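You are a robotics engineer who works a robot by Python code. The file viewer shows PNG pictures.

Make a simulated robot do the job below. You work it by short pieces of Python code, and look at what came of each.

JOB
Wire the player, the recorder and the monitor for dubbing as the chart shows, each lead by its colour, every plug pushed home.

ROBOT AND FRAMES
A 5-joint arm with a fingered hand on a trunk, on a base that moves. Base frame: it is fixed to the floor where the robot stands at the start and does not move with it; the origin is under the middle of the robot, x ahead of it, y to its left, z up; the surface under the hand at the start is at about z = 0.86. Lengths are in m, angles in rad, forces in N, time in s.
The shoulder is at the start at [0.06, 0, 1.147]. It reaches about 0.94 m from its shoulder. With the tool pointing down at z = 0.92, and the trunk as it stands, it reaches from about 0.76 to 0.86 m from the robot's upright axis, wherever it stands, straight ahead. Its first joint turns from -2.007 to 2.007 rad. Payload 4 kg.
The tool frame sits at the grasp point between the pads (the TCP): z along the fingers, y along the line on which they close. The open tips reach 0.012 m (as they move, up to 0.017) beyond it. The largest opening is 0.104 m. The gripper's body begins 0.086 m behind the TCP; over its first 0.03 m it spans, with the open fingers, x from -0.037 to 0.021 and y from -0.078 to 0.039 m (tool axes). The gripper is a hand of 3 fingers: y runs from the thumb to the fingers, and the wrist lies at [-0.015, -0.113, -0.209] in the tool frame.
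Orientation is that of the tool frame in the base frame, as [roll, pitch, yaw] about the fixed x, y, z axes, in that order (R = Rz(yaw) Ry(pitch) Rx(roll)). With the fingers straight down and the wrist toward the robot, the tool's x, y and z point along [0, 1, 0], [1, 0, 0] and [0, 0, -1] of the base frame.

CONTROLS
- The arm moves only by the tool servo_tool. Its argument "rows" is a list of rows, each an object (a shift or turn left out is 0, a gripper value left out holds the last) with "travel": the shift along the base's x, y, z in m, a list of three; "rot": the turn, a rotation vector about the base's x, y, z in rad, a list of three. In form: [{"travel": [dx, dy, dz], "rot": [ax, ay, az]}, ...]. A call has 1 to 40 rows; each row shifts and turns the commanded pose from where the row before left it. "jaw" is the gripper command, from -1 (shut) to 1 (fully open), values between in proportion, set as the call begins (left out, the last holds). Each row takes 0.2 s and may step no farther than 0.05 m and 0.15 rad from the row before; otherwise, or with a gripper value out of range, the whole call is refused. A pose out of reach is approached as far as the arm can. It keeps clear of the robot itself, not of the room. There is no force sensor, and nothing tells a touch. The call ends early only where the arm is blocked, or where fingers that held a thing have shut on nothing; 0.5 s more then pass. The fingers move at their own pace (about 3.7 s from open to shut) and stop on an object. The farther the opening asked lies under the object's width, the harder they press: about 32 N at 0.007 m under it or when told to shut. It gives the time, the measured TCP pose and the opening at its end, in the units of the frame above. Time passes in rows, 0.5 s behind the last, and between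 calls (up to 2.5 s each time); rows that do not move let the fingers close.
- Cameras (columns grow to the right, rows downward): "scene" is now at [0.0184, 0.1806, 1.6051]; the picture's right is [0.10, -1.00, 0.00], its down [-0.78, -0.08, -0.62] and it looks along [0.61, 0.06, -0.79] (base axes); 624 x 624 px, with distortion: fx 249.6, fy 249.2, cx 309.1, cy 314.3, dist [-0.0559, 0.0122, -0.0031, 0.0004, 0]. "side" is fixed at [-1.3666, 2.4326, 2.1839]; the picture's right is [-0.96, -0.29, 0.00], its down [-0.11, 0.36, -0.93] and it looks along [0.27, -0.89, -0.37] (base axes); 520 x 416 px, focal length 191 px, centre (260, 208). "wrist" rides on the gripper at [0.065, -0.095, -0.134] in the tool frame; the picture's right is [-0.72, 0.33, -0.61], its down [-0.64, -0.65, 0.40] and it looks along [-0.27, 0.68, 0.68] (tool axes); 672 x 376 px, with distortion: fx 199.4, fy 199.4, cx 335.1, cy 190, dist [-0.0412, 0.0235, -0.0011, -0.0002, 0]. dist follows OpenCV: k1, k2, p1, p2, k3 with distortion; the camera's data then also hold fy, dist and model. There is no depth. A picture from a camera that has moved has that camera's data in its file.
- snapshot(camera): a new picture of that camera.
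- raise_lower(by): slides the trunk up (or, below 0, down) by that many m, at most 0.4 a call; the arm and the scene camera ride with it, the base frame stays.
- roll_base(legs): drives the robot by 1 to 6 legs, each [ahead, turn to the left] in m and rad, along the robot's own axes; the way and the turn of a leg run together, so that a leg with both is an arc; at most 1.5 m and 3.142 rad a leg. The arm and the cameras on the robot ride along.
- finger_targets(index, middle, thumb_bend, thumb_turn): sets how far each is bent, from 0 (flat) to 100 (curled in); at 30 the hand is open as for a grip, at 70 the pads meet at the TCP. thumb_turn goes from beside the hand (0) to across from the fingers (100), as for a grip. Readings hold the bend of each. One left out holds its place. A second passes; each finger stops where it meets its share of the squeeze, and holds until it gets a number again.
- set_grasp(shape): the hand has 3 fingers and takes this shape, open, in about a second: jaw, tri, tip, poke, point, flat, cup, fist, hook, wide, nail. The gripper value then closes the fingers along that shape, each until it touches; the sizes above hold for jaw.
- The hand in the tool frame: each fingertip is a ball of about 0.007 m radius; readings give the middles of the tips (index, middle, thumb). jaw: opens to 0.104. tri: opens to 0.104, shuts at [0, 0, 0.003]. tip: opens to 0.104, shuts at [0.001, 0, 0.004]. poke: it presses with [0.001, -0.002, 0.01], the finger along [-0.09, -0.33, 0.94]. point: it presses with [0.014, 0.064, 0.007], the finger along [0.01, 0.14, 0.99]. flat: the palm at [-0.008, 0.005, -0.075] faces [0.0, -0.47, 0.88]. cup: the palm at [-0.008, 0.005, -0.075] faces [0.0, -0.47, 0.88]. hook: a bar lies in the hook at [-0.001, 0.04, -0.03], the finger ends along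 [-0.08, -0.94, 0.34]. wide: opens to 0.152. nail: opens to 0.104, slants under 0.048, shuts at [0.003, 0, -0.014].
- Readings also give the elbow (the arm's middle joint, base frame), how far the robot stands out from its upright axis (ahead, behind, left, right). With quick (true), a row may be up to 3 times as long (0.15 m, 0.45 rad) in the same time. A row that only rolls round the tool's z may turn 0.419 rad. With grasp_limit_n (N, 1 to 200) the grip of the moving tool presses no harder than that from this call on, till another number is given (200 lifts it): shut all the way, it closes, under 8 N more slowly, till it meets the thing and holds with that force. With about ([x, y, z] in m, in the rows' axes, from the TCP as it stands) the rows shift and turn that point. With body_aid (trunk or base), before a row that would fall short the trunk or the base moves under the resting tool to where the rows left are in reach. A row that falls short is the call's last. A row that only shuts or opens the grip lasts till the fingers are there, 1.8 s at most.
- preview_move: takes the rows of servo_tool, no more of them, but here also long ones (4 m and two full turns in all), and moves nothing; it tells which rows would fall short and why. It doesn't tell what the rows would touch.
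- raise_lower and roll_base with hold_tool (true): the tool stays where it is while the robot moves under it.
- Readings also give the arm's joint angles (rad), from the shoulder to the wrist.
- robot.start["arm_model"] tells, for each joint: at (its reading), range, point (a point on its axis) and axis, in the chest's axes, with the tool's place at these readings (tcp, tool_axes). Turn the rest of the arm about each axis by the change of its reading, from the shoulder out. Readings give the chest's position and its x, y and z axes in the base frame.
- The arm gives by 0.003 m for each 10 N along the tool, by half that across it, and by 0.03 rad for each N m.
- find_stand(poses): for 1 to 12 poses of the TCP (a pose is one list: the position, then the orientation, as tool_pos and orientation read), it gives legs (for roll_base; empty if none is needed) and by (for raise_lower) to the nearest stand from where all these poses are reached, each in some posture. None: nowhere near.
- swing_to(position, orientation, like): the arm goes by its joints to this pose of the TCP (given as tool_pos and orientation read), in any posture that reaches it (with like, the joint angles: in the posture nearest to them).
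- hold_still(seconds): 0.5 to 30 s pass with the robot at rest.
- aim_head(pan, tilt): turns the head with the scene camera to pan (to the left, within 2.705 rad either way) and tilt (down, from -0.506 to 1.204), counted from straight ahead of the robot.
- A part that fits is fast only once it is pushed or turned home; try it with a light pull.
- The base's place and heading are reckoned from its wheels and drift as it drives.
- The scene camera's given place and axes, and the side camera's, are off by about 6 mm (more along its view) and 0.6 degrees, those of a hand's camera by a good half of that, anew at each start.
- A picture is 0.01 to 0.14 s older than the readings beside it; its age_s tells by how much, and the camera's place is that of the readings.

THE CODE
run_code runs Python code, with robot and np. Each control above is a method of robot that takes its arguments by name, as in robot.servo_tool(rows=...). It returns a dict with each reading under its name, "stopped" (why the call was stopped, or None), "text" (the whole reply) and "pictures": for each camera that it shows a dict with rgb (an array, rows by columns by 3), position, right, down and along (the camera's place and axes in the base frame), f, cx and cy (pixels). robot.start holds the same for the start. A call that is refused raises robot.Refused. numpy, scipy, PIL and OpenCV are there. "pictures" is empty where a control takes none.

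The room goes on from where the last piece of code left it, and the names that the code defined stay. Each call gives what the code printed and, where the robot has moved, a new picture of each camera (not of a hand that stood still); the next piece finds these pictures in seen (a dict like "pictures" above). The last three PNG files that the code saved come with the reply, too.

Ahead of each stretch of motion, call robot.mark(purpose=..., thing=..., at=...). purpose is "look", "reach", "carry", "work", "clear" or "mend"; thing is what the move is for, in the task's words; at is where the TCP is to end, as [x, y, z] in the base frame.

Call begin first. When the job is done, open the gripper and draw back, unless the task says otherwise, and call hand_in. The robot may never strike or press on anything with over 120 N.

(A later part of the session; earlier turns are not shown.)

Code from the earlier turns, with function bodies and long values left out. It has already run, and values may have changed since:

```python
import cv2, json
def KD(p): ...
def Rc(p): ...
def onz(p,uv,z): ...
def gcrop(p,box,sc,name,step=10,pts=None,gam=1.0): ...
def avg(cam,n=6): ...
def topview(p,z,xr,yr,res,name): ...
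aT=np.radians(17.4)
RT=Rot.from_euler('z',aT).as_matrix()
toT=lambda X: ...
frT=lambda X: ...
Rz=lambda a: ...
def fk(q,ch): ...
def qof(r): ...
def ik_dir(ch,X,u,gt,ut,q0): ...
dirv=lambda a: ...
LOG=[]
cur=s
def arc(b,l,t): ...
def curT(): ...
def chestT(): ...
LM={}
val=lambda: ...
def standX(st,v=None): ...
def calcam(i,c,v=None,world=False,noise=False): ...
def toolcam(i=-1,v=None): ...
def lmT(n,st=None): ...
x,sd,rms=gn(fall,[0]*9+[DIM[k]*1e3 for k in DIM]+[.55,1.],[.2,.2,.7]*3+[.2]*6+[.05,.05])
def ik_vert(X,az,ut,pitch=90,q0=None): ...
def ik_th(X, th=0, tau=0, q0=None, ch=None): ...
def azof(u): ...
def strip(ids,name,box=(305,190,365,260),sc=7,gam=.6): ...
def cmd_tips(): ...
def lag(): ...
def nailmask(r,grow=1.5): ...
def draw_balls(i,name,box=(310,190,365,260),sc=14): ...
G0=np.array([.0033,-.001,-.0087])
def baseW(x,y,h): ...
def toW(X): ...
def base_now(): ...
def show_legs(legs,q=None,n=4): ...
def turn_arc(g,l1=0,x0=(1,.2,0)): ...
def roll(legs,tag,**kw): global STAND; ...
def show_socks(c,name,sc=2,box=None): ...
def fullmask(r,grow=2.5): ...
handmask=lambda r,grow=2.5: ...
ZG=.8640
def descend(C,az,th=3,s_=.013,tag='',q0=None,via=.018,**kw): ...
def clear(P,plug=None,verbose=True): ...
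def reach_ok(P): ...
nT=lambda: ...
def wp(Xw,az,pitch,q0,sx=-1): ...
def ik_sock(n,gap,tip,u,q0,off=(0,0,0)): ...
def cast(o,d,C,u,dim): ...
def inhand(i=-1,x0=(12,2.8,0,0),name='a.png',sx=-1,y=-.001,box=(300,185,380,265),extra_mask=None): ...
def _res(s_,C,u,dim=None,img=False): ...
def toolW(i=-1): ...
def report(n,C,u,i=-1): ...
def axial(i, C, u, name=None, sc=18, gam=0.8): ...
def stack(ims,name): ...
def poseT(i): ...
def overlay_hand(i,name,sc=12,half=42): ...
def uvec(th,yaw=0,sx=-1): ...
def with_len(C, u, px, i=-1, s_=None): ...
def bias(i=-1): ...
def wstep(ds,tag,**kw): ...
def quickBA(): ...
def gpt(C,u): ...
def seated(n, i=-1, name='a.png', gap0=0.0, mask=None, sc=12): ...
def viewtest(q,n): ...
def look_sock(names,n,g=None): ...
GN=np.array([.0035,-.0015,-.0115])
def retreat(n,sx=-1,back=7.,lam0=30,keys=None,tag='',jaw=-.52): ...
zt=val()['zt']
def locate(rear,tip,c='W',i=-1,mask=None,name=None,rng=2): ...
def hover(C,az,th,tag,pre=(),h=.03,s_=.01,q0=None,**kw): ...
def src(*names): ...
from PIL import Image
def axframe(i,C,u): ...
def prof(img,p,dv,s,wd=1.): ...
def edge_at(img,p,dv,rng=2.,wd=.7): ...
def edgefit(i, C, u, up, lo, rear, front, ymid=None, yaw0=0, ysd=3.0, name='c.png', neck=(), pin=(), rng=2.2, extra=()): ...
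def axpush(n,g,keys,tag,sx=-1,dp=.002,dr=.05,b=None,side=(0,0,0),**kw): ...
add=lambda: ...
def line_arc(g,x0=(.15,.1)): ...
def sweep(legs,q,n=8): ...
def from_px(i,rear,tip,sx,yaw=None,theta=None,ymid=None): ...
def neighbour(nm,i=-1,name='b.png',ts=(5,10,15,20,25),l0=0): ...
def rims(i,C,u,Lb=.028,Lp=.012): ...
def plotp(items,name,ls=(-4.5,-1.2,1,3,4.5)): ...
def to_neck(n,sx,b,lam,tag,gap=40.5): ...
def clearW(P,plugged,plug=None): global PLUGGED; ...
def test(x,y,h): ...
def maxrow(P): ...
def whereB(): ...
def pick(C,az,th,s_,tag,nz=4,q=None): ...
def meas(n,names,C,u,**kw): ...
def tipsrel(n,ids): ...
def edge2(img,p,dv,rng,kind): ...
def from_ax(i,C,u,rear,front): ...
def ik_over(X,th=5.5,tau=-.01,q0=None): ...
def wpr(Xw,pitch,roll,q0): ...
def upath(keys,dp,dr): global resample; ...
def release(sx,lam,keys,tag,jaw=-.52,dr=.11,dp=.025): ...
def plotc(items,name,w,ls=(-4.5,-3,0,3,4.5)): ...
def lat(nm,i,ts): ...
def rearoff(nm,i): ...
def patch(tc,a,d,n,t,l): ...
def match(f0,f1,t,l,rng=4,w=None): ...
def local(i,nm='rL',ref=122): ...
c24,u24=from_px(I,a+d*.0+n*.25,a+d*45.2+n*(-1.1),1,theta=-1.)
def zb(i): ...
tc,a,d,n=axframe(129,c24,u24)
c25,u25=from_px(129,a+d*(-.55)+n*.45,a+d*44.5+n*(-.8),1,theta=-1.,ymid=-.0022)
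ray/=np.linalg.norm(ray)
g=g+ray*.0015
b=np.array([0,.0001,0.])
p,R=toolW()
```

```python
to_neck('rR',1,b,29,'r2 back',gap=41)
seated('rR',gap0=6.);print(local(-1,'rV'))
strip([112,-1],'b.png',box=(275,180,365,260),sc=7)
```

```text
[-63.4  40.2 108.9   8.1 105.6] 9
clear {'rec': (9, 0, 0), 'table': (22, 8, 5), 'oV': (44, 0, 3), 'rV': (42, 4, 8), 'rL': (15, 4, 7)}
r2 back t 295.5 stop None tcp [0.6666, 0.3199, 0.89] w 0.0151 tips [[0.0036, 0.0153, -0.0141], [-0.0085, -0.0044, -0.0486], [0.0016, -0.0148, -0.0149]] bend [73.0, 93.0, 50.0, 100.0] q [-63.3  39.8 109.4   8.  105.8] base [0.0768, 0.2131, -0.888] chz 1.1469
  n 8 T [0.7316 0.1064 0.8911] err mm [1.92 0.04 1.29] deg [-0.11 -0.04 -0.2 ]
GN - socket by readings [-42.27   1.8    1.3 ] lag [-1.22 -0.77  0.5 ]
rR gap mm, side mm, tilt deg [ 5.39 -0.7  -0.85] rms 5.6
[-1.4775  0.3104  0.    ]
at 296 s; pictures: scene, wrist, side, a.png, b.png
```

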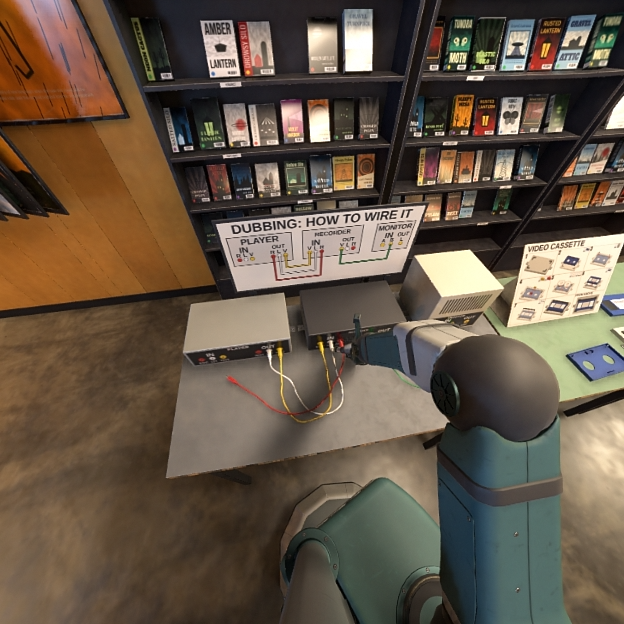

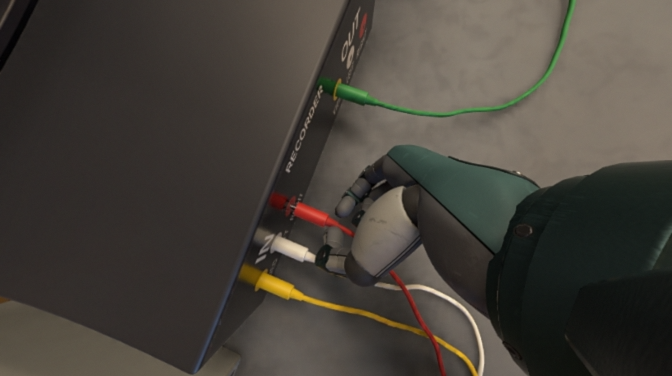

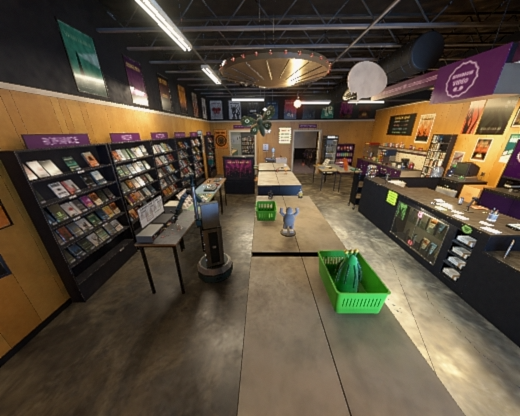

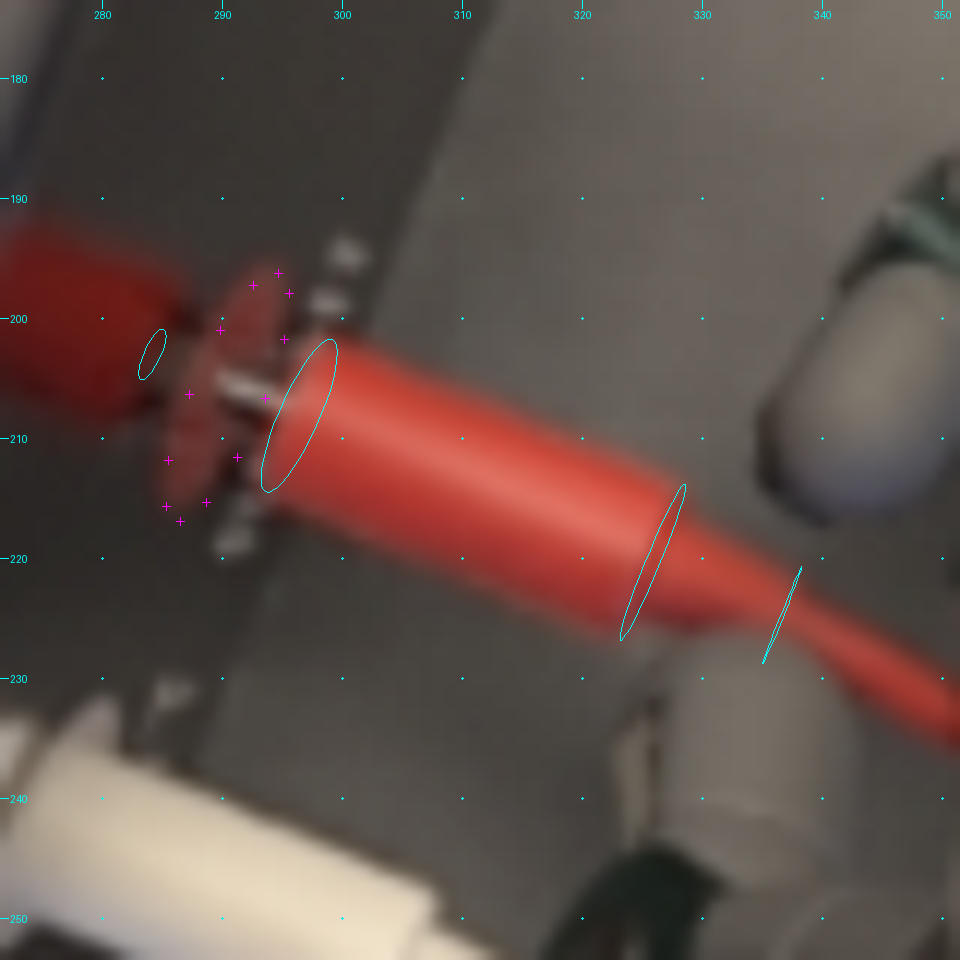

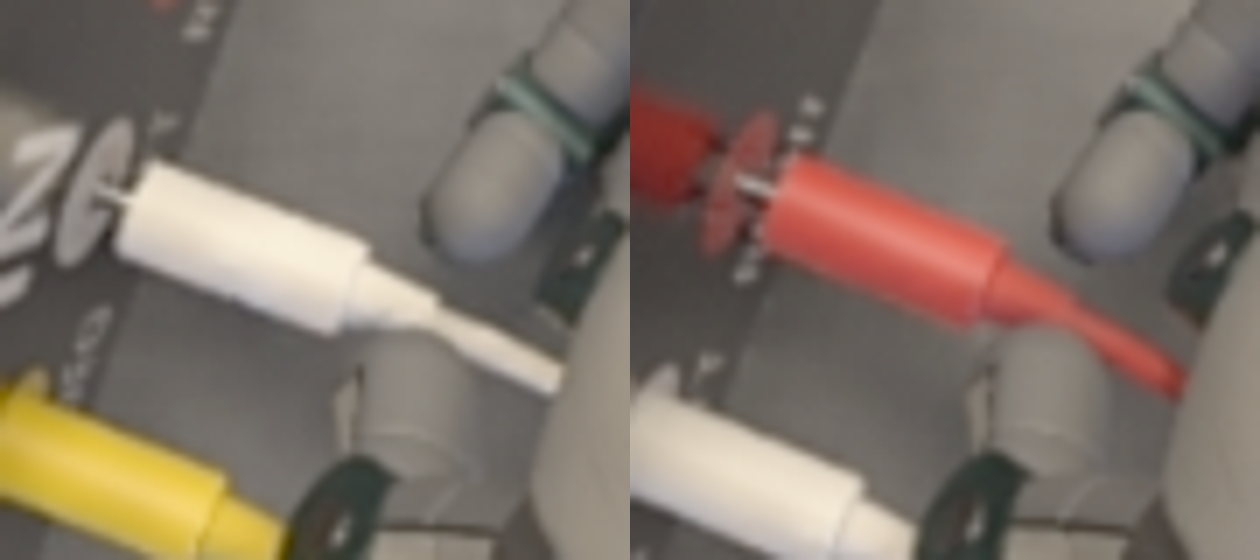

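```python
wstep([[2.3,-.3,-.3],[0,0,0],[0,0,0]],'r2 neck',jaw=-1,grasp_limit_n=9);print(lag())
assert LOG[-1]['r']['gripper_width']<.006
wstep([[2.3,0,0]]*5,'r2 press');print(lag());p,R=toolW();print('GN',((p+R@GN-LM['rR'](val()))*1e3).round(2))
seated('rR');print(local(-1,'rV'));seated('rL',name='c.png')
strip([115,-2,-1],'b.png',box=(280,180,365,260),sc=5)
```

```text
r2 neck t 296.6 stop None tcp [0.669, 0.3192, 0.8898] w 0.0032 tips [[0.003, 0.0058, -0.0142], [-0.0085, -0.0044, -0.0486], [0.0018, -0.0115, -0.0153]] bend [76.0, 94.0, 50.0, 100.0] q [-63.3  40.  108.9   8.3 105.8] base [0.0768, 0.2131, -0.888] chz 1.1469
  T [0.7332 0.1073 0.8902] moved mm [ 1.58  0.92 -0.91] deg [ 0.01  0.09 -0.01]
[-2.54  1.13  0.27]
r2 press t 297.9 stop None tcp [0.6742, 0.3233, 0.8893] w 0.0029 tips [[0.003, 0.0058, -0.0142], [-0.0088, -0.0012, -0.058], [0.0017, -0.0105, -0.0161]] bend [76.0, 100.0, 50.0, 100.0] q [-63.3  41.  107.1   9.6 106. ] base [0.0768, 0.2131, -0.888] chz 1.1458
  T [0.7383 0.1068 0.8903] moved mm [ 5.09 -0.54  0.09] deg [ 0.04  0.24 -0.14]
[-8.89  0.7  -0.1 ]
GN [-35.63   0.7    0.49]
rR gap mm, side mm, tilt deg [ 0.94 -1.01 -1.51] rms 4.5
[-0.2743 -0.6297  0.    ]
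rL gap mm, side mm, tilt deg [ 0.64  0.25 -0.88] rms 7.7
at 298 s; pictures: scene, wrist, side, a.png, c.png, b.png
```

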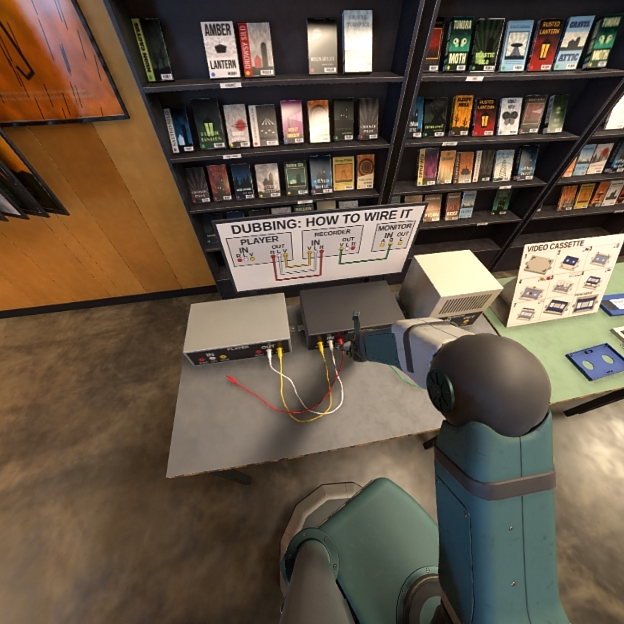

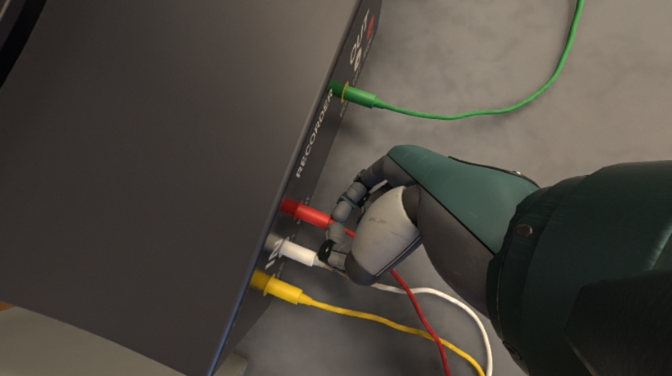

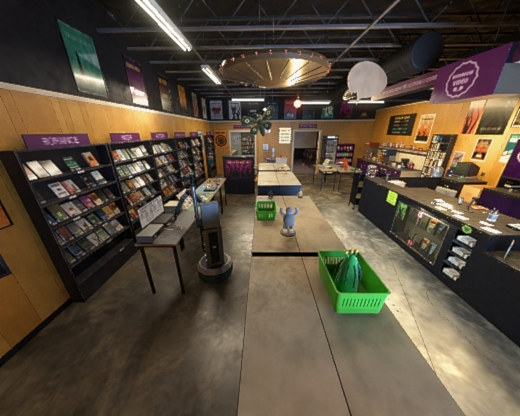

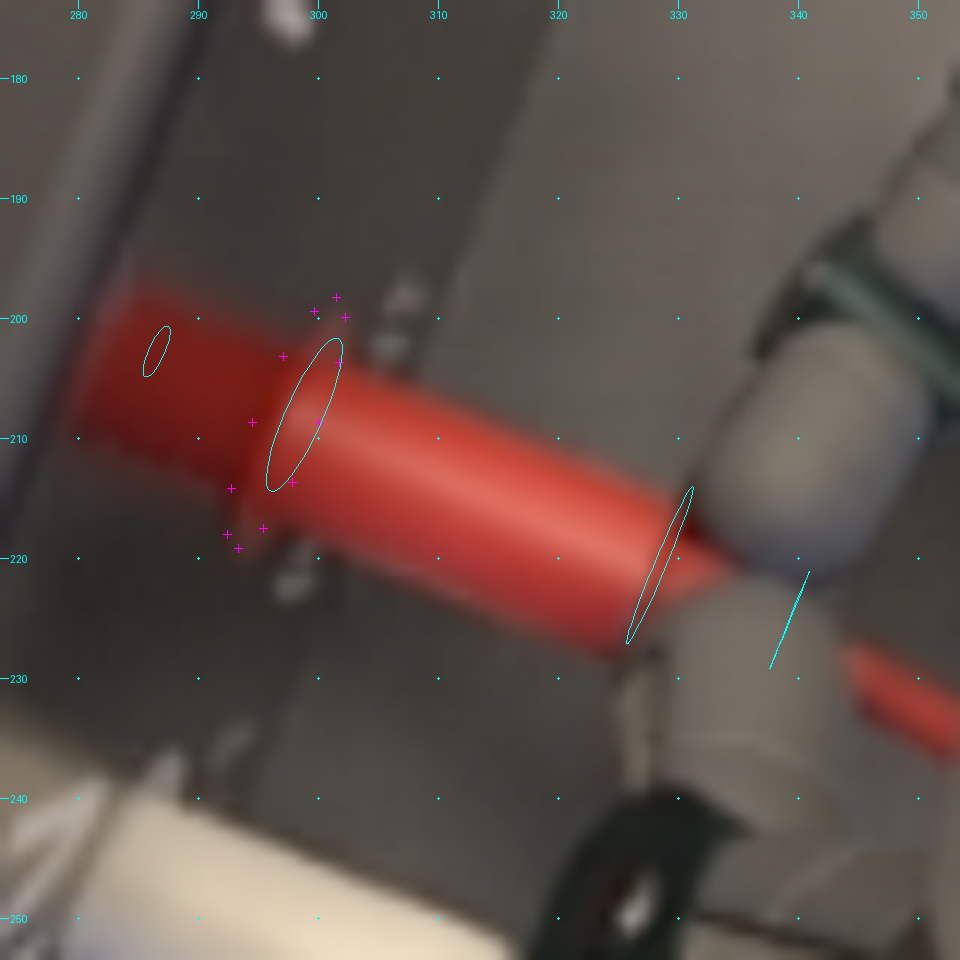

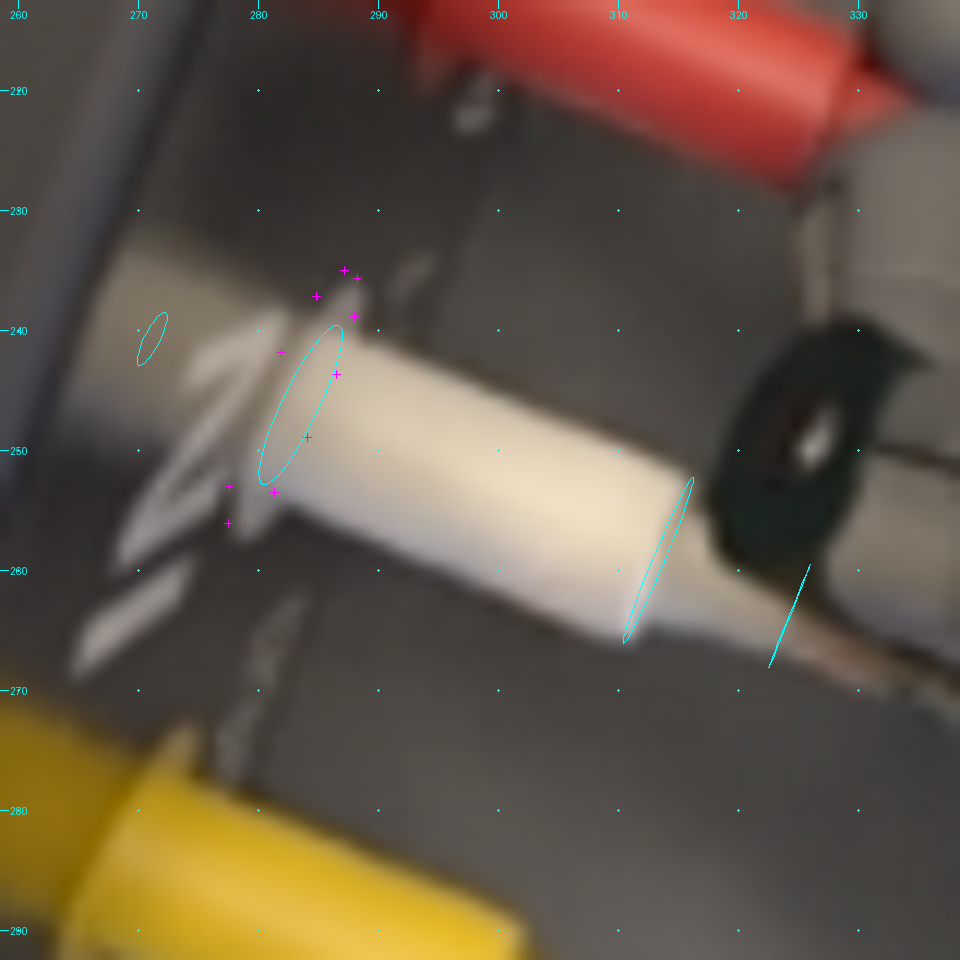

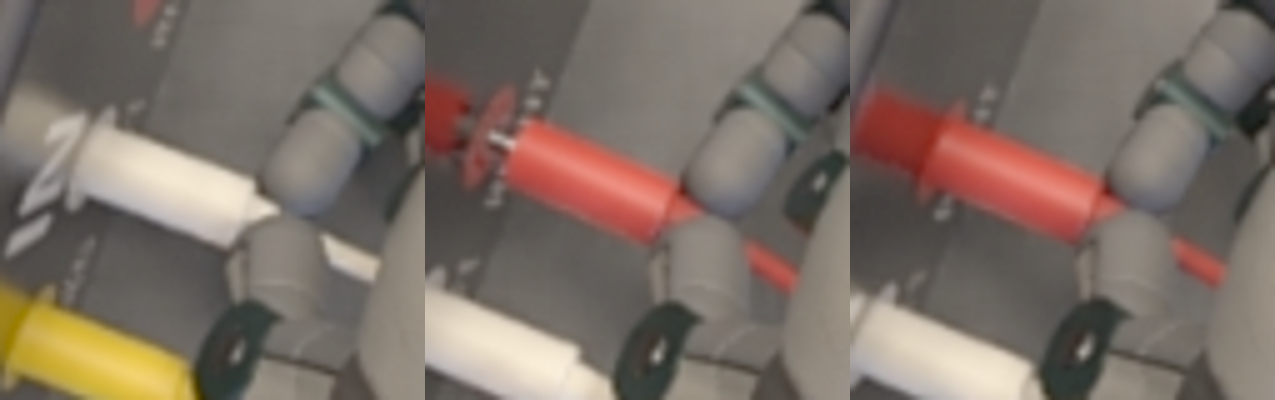

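```python
LOG[-1]['S']=avg('scene',8)
topview(calcam(-1,'S',None,True,True),zt+.004,(.47,.84),(-.05,.62),.0006,'a.png')
gcrop(LOG[-1]['S'],(210,360,260,400),22,'b.png',10,gam=.8)
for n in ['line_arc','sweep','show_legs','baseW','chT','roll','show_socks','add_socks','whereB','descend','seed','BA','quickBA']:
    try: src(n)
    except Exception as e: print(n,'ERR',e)
```

```text
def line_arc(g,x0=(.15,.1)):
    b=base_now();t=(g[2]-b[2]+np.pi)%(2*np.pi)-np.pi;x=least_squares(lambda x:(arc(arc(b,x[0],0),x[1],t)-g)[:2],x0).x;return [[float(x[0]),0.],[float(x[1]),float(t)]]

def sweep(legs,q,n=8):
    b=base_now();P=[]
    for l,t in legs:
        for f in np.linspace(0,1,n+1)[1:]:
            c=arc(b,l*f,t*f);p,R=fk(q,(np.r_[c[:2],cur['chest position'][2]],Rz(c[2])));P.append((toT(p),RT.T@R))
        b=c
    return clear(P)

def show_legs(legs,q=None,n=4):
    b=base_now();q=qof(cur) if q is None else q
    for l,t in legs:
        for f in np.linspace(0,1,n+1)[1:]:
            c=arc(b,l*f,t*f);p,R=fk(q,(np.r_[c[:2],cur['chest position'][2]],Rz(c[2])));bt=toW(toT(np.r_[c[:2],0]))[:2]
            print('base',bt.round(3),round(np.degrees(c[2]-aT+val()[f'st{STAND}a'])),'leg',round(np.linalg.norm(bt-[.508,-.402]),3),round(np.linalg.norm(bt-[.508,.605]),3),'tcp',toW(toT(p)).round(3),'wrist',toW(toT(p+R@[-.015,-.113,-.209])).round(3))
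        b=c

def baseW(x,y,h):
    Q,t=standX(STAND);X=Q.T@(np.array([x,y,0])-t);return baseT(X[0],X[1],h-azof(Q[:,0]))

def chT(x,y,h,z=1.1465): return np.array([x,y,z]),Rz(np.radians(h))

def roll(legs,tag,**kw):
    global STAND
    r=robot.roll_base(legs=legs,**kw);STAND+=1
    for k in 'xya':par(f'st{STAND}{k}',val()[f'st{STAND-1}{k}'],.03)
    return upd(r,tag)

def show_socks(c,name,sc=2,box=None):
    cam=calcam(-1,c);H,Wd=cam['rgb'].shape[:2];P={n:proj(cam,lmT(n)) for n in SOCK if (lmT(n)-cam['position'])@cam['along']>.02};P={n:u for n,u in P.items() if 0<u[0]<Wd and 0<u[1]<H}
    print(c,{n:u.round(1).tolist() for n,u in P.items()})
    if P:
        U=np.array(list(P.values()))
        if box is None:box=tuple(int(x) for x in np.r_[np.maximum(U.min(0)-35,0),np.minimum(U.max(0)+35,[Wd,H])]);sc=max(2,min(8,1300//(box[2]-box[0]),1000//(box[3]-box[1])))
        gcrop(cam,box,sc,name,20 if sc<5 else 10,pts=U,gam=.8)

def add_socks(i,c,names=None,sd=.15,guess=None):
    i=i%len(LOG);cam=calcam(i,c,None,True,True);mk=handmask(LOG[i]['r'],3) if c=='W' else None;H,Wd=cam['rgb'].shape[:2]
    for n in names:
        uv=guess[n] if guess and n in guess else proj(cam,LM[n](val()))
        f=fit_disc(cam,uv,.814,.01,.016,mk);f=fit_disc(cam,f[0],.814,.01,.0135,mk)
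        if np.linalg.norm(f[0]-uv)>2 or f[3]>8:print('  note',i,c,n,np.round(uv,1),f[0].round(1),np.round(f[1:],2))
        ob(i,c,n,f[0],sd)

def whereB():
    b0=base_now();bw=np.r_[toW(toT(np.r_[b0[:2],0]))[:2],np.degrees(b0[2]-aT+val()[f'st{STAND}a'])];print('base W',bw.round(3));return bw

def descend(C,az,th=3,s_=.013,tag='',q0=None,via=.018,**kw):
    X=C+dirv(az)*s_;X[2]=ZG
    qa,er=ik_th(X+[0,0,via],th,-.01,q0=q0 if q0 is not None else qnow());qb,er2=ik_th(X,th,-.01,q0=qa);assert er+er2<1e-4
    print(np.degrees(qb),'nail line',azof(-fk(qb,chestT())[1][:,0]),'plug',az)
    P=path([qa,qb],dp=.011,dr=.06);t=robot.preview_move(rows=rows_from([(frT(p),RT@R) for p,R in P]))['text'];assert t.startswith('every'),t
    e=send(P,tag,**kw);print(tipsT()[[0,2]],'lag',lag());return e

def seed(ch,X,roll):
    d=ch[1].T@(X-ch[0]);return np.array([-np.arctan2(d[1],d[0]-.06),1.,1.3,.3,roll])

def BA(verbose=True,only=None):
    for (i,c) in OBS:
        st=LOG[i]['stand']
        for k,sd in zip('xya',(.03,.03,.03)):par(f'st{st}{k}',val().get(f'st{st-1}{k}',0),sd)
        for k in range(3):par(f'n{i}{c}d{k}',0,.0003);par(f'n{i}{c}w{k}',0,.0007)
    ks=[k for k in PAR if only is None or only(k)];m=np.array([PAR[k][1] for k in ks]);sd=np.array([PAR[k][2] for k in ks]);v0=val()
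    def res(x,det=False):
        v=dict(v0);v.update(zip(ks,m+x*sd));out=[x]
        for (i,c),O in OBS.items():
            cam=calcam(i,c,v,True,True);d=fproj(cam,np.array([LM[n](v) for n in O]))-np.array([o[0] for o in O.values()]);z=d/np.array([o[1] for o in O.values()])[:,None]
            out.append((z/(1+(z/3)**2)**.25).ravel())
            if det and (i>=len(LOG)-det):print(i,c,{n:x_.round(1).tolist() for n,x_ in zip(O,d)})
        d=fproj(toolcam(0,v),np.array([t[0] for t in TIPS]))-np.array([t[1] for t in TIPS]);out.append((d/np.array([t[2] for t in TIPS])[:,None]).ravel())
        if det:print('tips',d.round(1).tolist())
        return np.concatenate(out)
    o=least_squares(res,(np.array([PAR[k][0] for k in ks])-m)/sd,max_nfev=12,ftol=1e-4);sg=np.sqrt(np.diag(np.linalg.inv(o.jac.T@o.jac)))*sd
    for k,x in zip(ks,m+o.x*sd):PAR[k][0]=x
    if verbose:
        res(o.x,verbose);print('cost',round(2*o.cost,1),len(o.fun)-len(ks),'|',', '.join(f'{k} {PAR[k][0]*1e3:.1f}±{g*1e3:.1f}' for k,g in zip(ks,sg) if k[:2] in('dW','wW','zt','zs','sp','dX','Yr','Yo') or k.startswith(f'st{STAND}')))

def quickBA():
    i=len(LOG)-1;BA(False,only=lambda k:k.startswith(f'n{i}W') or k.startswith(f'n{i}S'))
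at 298 s; pictures: a.png, b.png
```

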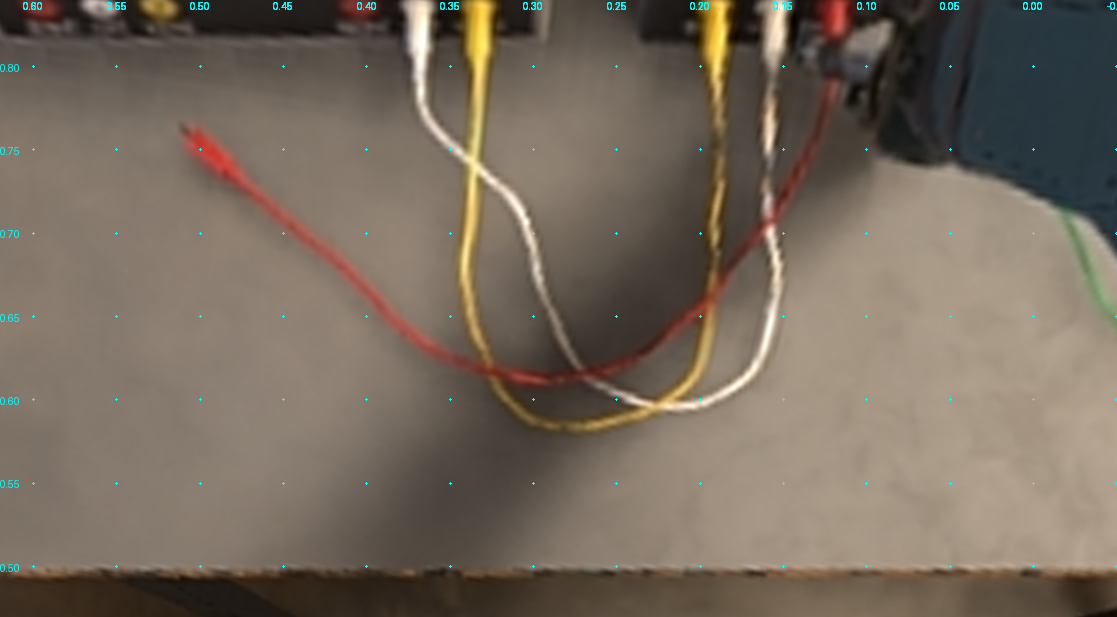

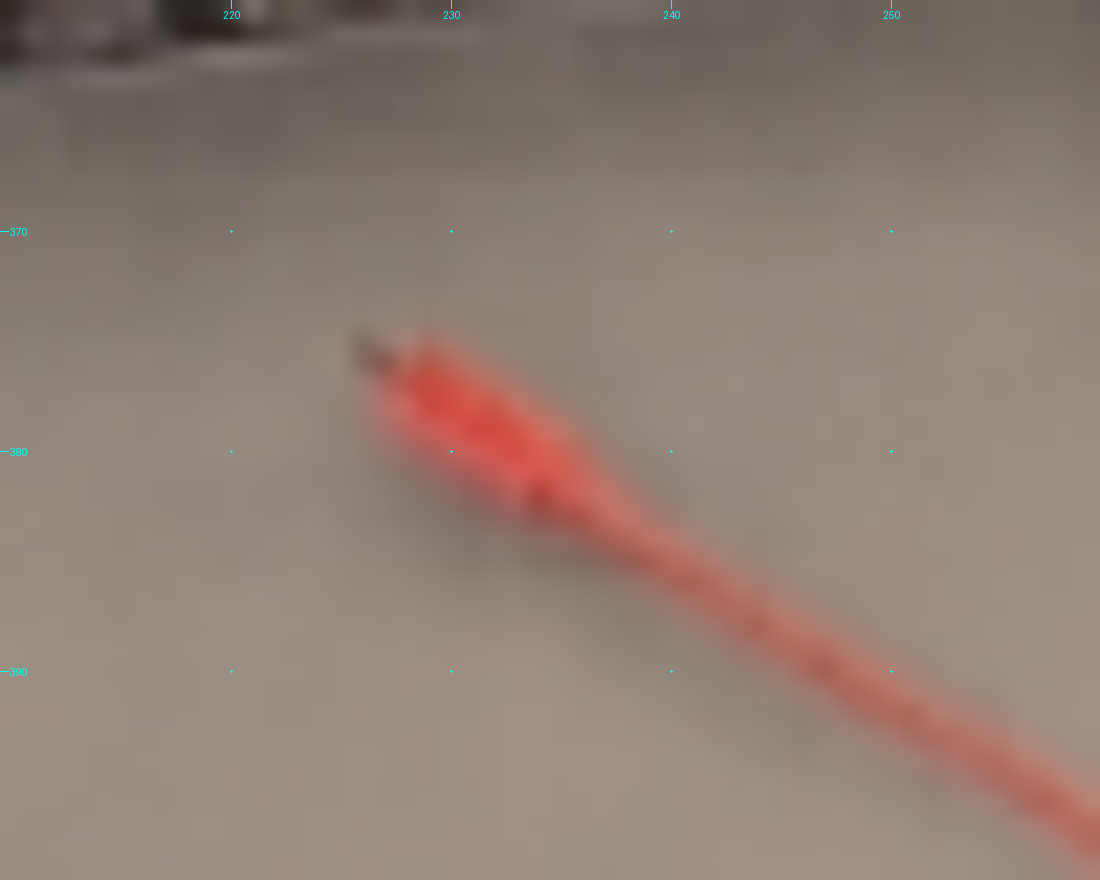

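```python
C1r,az1r=locate((234.5,381.5),(226,375),c='S',name='a.png')
for k,e in enumerate(LOG):
    if 'shut' in e['tag'] or 'start' in e['tag']:
        p,R=poseT(k);print(k,e['tag'],e['stand'],np.degrees(qof(e['r'])).round(0),e['r']['gripper_width'],'th',round(-np.degrees(np.arcsin(R[2,0])),1),'tau',round(-np.degrees(np.arcsin(R[2,1])),1))
st=-1
for k,e in enumerate(LOG):
    if e['stand']!=st:
        st=e['stand'];b0=np.array(e['r']['robot x, y, heading']);Q,t=standX(st);print(st,(Q@toT(np.r_[b0[:2],0])+t)[:2].round(3),round(np.degrees(b0[2]-aT)))
print(cur['stands out'])
sd=avg('side',3);gcrop(sd,(120,160,320,360),6,'b.png',10,gam=.7)
for uv,z in(((258,172),.86),((257,196),.86),((252,256),.86),((228,380),.86),((252,256),.75),((228,380),.75)):
    d_=np.array(sd['along'])+np.array(sd['right'])*(uv[0]-260)/191+np.array(sd['down'])*(uv[1]-208)/191;X=np.array(sd['position'])+d_*(z-sd['position'][2])/d_[2];print(uv,X.round(2))
print(sd['position'])
```

```text
Traceback (most recent call last):
  File "code182", line 1, in <module>
    C1r,az1r=locate((234.5,381.5),(226,375),c='S',name='a.png')
             ~~~~~~^^^^^^^^^^^^^^^^^^^^^^^^^^^^^^^^^^^^^^^^^^^^
  File "code65", line 4, in locate
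    w=calcam(i,c,noise=True);A=onz(w,rear,zt+.006);B=onz(w,tip,zt+.006);print('hand-picked',A,round(np.linalg.norm(A-B),4),round(azof(B-A),1))
                               ~~~^^^^^^^^^^^^^^^^
  File "code2", line 16, in onz
    d=ray(p,uv);o=np.array(p['position']);return o+d*(z-o[2])/d[2]
TypeError: 'numpy.ndarray' object is not callable
at 298 s; pictures: none, as the robot has not moved
```

```python
import linecache
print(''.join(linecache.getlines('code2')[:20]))
hits=[k for k in list(linecache.cache) if k.startswith('code') and any(l.startswith('def ray') for l in linecache.getlines(k))];print(hits)
import re
defs=set()
for k in list(linecache.cache):
    if k.startswith('code'):
        for l in linecache.getlines(k):
            m_=re.match(r'def (\w+)',l)
            if m_:defs.add(m_.group(1))
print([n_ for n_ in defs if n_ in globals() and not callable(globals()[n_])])
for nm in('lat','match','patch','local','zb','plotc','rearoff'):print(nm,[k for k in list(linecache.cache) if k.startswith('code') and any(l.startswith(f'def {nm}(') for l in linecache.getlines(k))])
```

```text
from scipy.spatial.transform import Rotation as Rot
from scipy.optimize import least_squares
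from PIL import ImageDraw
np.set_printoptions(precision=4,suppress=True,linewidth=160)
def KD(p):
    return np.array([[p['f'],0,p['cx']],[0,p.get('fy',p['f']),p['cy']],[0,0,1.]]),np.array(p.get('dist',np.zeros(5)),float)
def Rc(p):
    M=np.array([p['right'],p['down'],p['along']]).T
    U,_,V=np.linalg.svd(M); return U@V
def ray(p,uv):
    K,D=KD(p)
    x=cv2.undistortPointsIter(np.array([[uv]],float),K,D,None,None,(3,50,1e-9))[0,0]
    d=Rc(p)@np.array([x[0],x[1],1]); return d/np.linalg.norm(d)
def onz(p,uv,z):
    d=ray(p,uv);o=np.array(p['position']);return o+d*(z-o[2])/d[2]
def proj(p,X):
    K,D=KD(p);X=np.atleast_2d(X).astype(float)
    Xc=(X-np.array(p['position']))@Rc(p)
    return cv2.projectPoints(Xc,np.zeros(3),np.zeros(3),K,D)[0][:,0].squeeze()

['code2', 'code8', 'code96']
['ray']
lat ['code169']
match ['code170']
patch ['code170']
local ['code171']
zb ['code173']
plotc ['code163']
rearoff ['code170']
at 298 s; pictures: none, as the robot has not moved
```

```python
L_=linecache.getlines('code96');k0=[k for k,l in enumerate(L_) if l.startswith('def ray')][0];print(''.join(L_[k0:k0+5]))
def ray(p,uv):
    K,D=KD(p)
    x=cv2.undistortPointsIter(np.array([[uv]],float),K,D,None,None,(3,50,1e-9))[0,0]
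    d=Rc(p)@np.array([x[0],x[1],1]); return d/np.linalg.norm(d)
C1r,az1r=locate((234.5,381.5),(226,375),c='S',name='a.png');print('W',toW(C1r),az1r-azof(nT()))
for k,e in enumerate(LOG):
    if 'shut' in e['tag'] or 'start' in e['tag']:
        p,R=poseT(k);print(k,e['tag'],e['stand'],np.degrees(qof(e['r'])).round(0),e['r']['gripper_width'],'th',round(-np.degrees(np.arcsin(R[2,0])),1),'tau',round(-np.degrees(np.arcsin(R[2,1])),1))
st=-1
for k,e in enumerate(LOG):
    if e['stand']!=st:
        st=e['stand'];b0=np.array(e['r']['robot x, y, heading']);Q,t=standX(st);print(st,(Q@toT(np.r_[b0[:2],0])+t)[:2].round(3),round(np.degrees(b0[2]-aT)))
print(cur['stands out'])
sdp=avg('side',3);gcrop(sdp,(120,160,320,360),6,'b.png',10,gam=.7)
for uv,z in(((258,172),.86),((257,196),.86),((252,256),.86),((228,380),.86),((252,256),.75),((228,380),.75),((154,290),0),((183,291),0),((215,268),.1)):print(uv,toT(onz(sdp,uv,z)).round(2))
```

```text
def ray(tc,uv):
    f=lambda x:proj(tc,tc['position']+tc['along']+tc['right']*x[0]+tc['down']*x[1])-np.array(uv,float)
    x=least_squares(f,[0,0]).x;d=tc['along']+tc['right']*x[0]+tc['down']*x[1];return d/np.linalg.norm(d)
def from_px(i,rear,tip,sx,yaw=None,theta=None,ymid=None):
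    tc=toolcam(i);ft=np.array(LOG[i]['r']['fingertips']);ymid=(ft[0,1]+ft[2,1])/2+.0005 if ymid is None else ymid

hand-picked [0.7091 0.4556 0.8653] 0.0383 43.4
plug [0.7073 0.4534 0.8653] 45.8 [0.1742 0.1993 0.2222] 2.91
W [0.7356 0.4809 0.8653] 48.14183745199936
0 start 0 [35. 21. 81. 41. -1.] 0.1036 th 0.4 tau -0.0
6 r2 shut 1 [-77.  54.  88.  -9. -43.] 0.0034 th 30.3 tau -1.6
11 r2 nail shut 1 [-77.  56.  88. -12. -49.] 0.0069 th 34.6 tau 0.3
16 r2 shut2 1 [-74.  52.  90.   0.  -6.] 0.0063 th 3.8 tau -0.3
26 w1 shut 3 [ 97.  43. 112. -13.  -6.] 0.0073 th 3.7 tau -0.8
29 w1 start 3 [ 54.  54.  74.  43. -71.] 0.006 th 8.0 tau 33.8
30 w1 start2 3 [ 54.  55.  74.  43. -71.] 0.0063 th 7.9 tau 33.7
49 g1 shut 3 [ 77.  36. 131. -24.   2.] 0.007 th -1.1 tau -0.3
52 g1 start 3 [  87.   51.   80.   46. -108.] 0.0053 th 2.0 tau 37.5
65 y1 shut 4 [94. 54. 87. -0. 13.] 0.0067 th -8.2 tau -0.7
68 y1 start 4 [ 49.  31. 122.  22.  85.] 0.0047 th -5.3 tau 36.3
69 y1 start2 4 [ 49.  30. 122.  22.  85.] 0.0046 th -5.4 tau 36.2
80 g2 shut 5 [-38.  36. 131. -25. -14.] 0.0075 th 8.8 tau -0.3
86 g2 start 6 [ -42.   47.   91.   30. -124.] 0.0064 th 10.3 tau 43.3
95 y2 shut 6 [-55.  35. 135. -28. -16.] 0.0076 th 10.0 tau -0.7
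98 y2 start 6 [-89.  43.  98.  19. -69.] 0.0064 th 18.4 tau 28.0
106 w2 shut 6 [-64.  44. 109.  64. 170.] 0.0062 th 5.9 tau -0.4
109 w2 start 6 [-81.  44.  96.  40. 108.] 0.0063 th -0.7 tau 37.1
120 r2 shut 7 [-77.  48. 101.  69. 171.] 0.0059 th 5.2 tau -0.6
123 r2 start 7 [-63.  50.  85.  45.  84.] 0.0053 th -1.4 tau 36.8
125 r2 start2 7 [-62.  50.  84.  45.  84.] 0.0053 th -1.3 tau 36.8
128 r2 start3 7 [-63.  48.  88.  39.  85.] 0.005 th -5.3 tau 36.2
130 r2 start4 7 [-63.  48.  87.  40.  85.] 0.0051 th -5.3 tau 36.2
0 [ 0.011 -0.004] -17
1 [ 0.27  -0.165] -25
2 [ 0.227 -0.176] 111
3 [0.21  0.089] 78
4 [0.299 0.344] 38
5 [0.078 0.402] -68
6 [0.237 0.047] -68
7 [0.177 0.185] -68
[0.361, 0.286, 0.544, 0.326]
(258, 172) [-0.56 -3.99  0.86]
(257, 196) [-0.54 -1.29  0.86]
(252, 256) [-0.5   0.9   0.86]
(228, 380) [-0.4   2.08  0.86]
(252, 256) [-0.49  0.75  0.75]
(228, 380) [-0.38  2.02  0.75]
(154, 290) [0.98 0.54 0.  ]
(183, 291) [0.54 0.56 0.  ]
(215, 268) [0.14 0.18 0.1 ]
at 298 s; pictures: a.png, b.png
```

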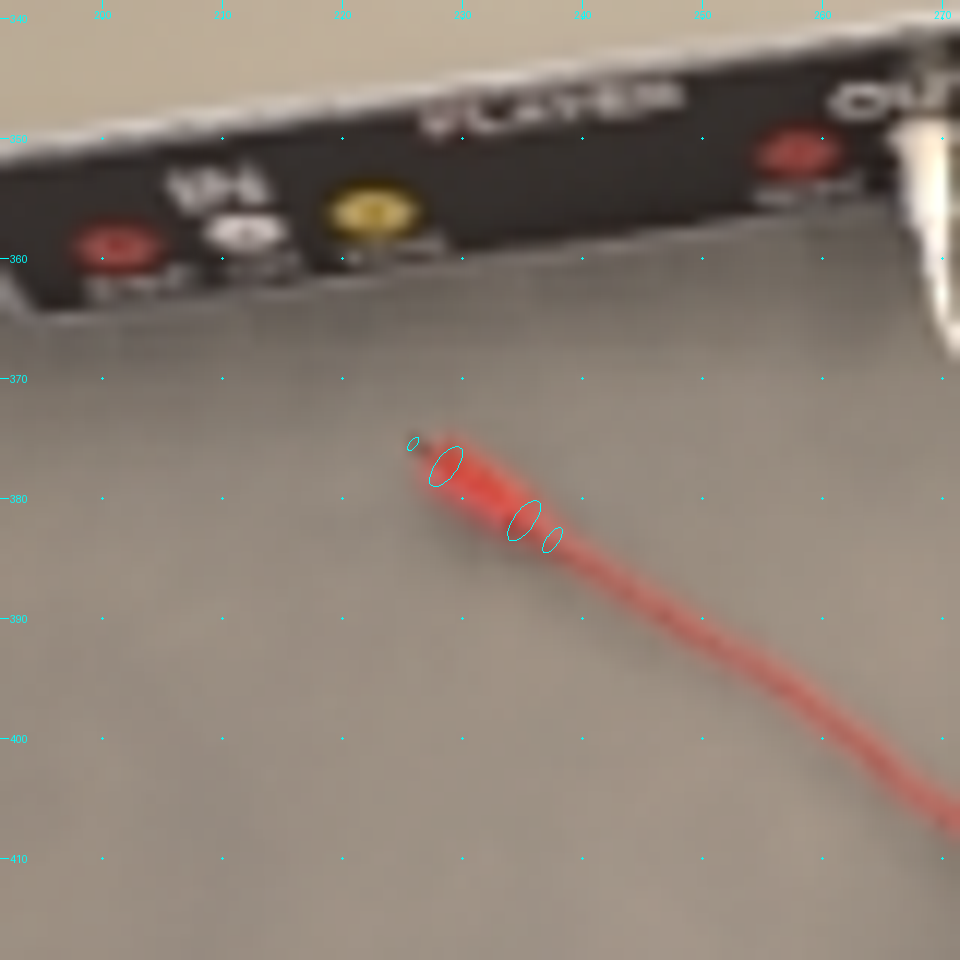

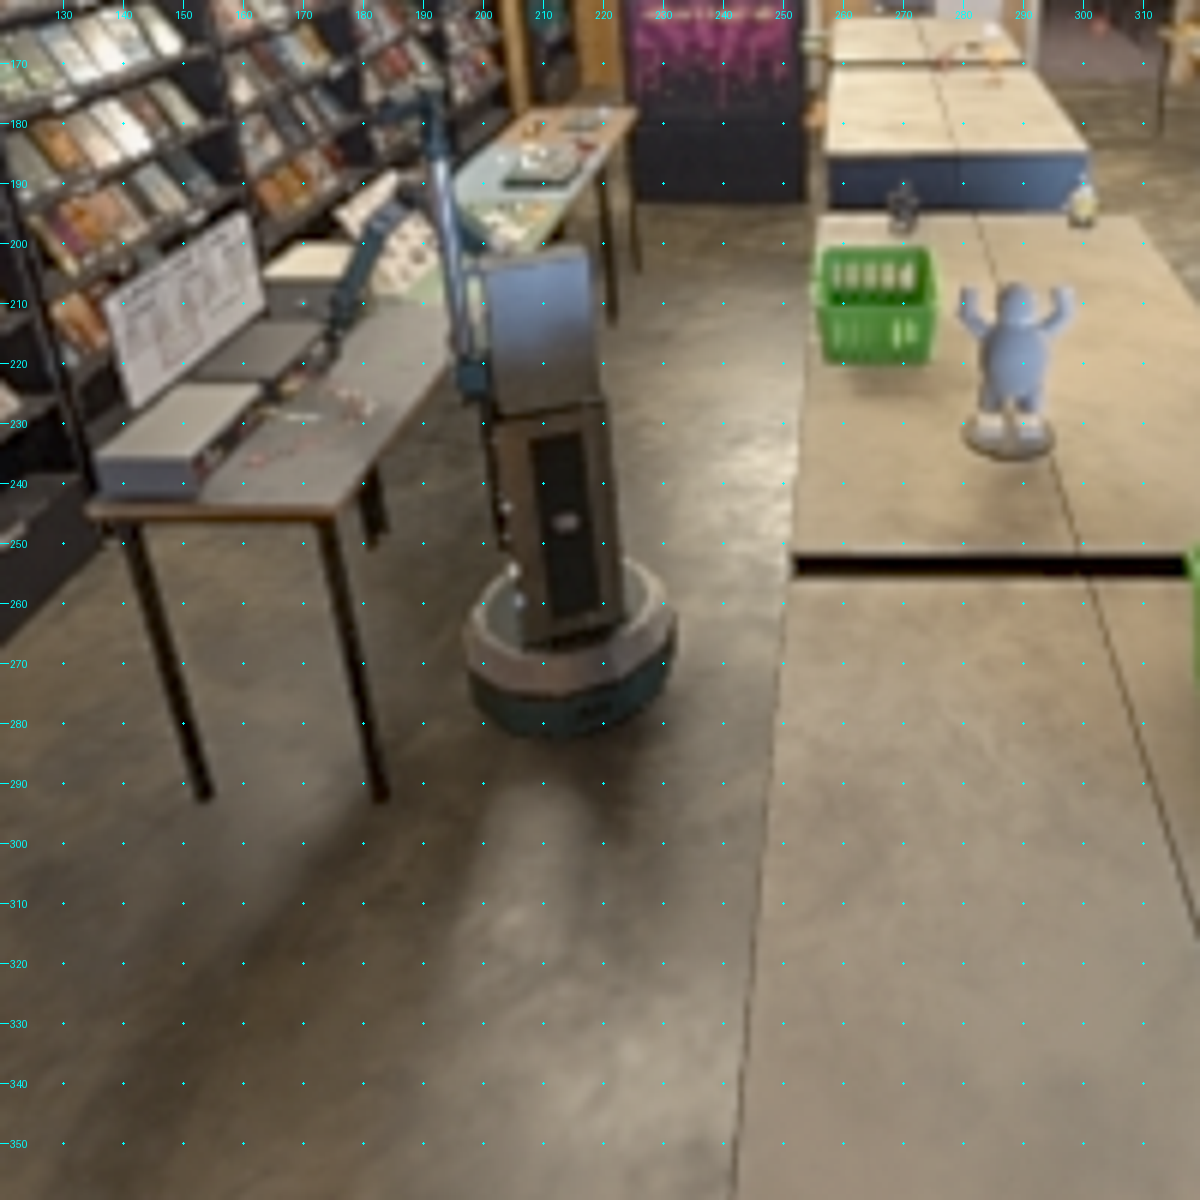

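```python
def chB(c):
    return toT(np.r_[c[:2],1.1469]),RT.T@Rz(c[2])
print(chestT()[0],chB(base_now())[0])
Xg=C1r+dirv(az1r)*.009;Xg[2]=ZG
for l_,t_ in[(-.55,-38),(-.6,-38),(-.6,-42),(-.6,-46),(-.65,-40),(-.65,-44),(-.65,-48),(-.7,-44),(-.7,-48),(-.75,-48)]:
    c_=arc(base_now(),l_,np.radians(t_));ch=chB(c_);bw=toW(ch[0])[:2];s=f'{l_} {t_} base {bw.round(3)} leg {np.linalg.norm(bw-[.508,.605]):.3f}'
    for th in(-9,-13):
        q,er=ik_th(Xg,th,-.01,ch=ch);R_=fk(q,ch)[1];s+=f' | th {th} q {np.degrees(q).round(0)} er {er:.4f} mis {azof(R_[:,0])-az1r:.1f}'
    q2,er=ik_dir(ch,lmT('pR')-nT()*.03,nT(),G0,uvec(12,0,1),q+[0,0,-.3,.6,1.]);q3,er3=ik_dir(ch,lmT('pR')-nT()*.04,nT(),G0,uvec(29,0,1),q2)
    print(s,'| ins',np.degrees(q2).round(0),np.degrees(q3).round(0),round(er+er3,4),'tau',round(-np.degrees(np.arcsin(fk(q2,ch)[1][2,1]))))
```

```text
[0.1355 0.1819 1.1458] [0.1355 0.1819 1.1469]
-0.55 -38 base [0.128 0.724] leg 0.398 | th -9 q [-86.  53.  92.  -3.  15.] er 0.0000 mis 12.3 | th -13 q [-86.  52.  93.  -5.  21.] er 0.0000 mis 7.3 | ins [-80.  69.  44.  56.  73.] [-79.  57.  73.  25.  82.] 0.0 tau 33
-0.6 -38 base [0.124 0.773] leg 0.419 | th -9 q [-82.  55.  87.   0.  15.] er 0.0000 mis 8.5 | th -13 q [-82.  55.  88.  -2.  21.] er 0.0000 mis 3.4 | ins [-76.  80.  23.  66.  69.] [-76.  61.  65.  28.  78.] 0.0 tau 33
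-0.6 -42 base [0.145 0.772] leg 0.400 | th -9 q [-85.  53.  91.  -2.  15.] er 0.0000 mis 7.9 | th -13 q [-85.  53.  92.  -4.  21.] er 0.0000 mis 2.9 | ins [-80.  73.  38.  58.  69.] [-79.  59.  70.  25.  77.] 0.0 tau 32
-0.6 -46 base [0.165 0.77 ] leg 0.381 | th -9 q [-89.  51.  95.  -4.  15.] er 0.0000 mis 7.4 | th -13 q [-89.  51.  96.  -6.  21.] er 0.0000 mis 2.3 | ins [-83.  68.  48.  54.  68.] [-83.  56.  75.  22.  76.] 0.0 tau 32
-0.65 -40 base [0.131 0.821] leg 0.435 | th -9 q [-80.  57.  83.   2.  15.] er 0.0000 mis 4.5 | th -13 q [-80.  56.  84.  -0.  21.] er 0.0000 mis -0.5 | ins [-75.  86.  12.  69.  66.] [-75.  92.   2.  65.  75.] 0.0532 tau 31
-0.65 -44 base [0.153 0.82 ] leg 0.415 | th -9 q [-83.  54.  87.  -0.  15.] er 0.0000 mis 3.8 | th -13 q [-83.  54.  89.  -2.  21.] er 0.0000 mis -1.2 | ins [-78.  83.  17.  68.  65.] [-78.  61.  65.  27.  73.] 0.0 tau 32
-0.65 -48 base [0.175 0.817] leg 0.395 | th -9 q [-87.  52.  92.  -3.  15.] er 0.0000 mis 3.2 | th -13 q [-87.  52.  93.  -5.  21.] er 0.0000 mis -1.8 | ins [-81.  73.  38.  58.  64.] [-81.  58.  71.  23.  72.] 0.0 tau 31
-0.7 -44 base [0.151 0.868] leg 0.443 | th -9 q [-80.  57.  81.   3.  15.] er 0.0000 mis 0.3 | th -13 q [-80.  57.  83.   1.  21.] er 0.0000 mis -4.7 | ins [-75.  86.  12.  67.  62.] [-75.  92.   2.  63.  70.] 0.0538 tau 29
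-0.7 -48 base [0.175 0.866] leg 0.423 | th -9 q [-83.  55.  86.   0.  15.] er 0.0000 mis -0.5 | th -13 q [-83.  55.  87.  -2.  21.] er 0.0000 mis -5.5 | ins [-78.  86.  12.  69.  61.] [-78.  92.   2.  65.  70.] 0.0543 tau 30
-0.75 -48 base [0.175 0.914] leg 0.454 | th -9 q [-80.  58.  79.   4.  15.] er 0.0000 mis -3.9 | th -13 q [-79.  58.  81.   2.  21.] er 0.0000 mis -8.9 | ins [-75.  86.  12.  65.  58.] [-75.  93.   2.  60.  66.] 0.0544 tau 27
at 298 s; pictures: none, as the robot has not moved
```

```python
print([(k,e['tag']) for k,e in enumerate(LOG) if 28<k<95])
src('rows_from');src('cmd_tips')
legs=[[-.62,np.radians(-53.)]]
c_=arc(base_now(),*legs[0]);ch=chB(c_)
qg,er=ik_th(Xg,-12,-.01,ch=ch);print(np.degrees(qg).round(1),er,azof(fk(qg,ch)[1][:,0])-az1r);clear([fk(qg,ch)])
qh,er=ik_th(Xg+[-.008,0,.068],-12,-.01,ch=ch,q0=qg);print(np.degrees(qh).round(1),er)
q2,er=ik_dir(ch,lmT('pR')-nT()*.025,nT(),G0,uvec(12,0,1),qg+[0,0,-.3,.6,1.]);q3,er3=ik_dir(ch,lmT('pR')-nT()*.04,nT(),G0,uvec(29,0,1),q2);print(np.degrees(q2).round(0),np.degrees(q3).round(0),er+er3)
sweep(legs,qh);show_legs(legs,qh,6);p,R=fk(qh,chestT());print(toW(p+R@G0))
```

```text
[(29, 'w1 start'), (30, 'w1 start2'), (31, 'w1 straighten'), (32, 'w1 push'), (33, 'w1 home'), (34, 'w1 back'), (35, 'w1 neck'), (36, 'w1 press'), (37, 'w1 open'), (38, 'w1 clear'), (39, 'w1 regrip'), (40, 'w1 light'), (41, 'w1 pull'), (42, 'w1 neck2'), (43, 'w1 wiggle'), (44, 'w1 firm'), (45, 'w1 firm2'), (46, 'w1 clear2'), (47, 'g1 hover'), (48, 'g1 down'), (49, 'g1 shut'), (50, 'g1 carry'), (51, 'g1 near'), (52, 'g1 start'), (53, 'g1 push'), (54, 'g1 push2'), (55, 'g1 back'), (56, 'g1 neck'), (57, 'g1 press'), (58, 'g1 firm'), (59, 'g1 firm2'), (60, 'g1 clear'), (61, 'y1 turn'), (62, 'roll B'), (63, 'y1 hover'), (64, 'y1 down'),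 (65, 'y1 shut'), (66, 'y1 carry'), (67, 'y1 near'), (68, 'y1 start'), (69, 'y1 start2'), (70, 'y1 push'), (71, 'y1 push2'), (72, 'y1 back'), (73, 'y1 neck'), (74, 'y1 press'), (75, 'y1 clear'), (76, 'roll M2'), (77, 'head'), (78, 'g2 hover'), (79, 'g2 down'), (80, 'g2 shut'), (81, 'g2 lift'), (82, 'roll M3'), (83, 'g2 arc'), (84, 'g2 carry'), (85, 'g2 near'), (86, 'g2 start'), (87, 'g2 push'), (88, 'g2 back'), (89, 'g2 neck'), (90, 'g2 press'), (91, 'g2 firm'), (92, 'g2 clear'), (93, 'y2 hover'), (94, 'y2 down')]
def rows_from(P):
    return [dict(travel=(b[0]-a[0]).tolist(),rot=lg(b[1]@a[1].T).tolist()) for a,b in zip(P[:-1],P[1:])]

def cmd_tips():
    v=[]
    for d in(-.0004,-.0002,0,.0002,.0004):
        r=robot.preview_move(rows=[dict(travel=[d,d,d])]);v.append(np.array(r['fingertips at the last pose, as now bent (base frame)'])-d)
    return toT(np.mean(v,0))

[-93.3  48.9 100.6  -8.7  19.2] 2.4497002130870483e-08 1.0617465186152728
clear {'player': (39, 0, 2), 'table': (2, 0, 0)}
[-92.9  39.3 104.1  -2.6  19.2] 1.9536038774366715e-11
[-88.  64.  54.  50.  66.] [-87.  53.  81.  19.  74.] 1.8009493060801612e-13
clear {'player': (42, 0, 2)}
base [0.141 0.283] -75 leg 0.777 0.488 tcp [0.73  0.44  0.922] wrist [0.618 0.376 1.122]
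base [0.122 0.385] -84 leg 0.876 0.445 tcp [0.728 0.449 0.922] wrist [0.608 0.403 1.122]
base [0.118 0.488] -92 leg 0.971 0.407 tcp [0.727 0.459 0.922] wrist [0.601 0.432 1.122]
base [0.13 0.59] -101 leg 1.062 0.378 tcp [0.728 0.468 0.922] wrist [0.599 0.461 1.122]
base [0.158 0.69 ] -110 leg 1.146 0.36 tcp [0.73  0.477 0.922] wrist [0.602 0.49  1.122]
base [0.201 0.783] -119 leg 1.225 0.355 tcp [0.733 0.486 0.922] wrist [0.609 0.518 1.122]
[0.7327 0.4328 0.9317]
at 298 s; pictures: none, as the robot has not moved
```

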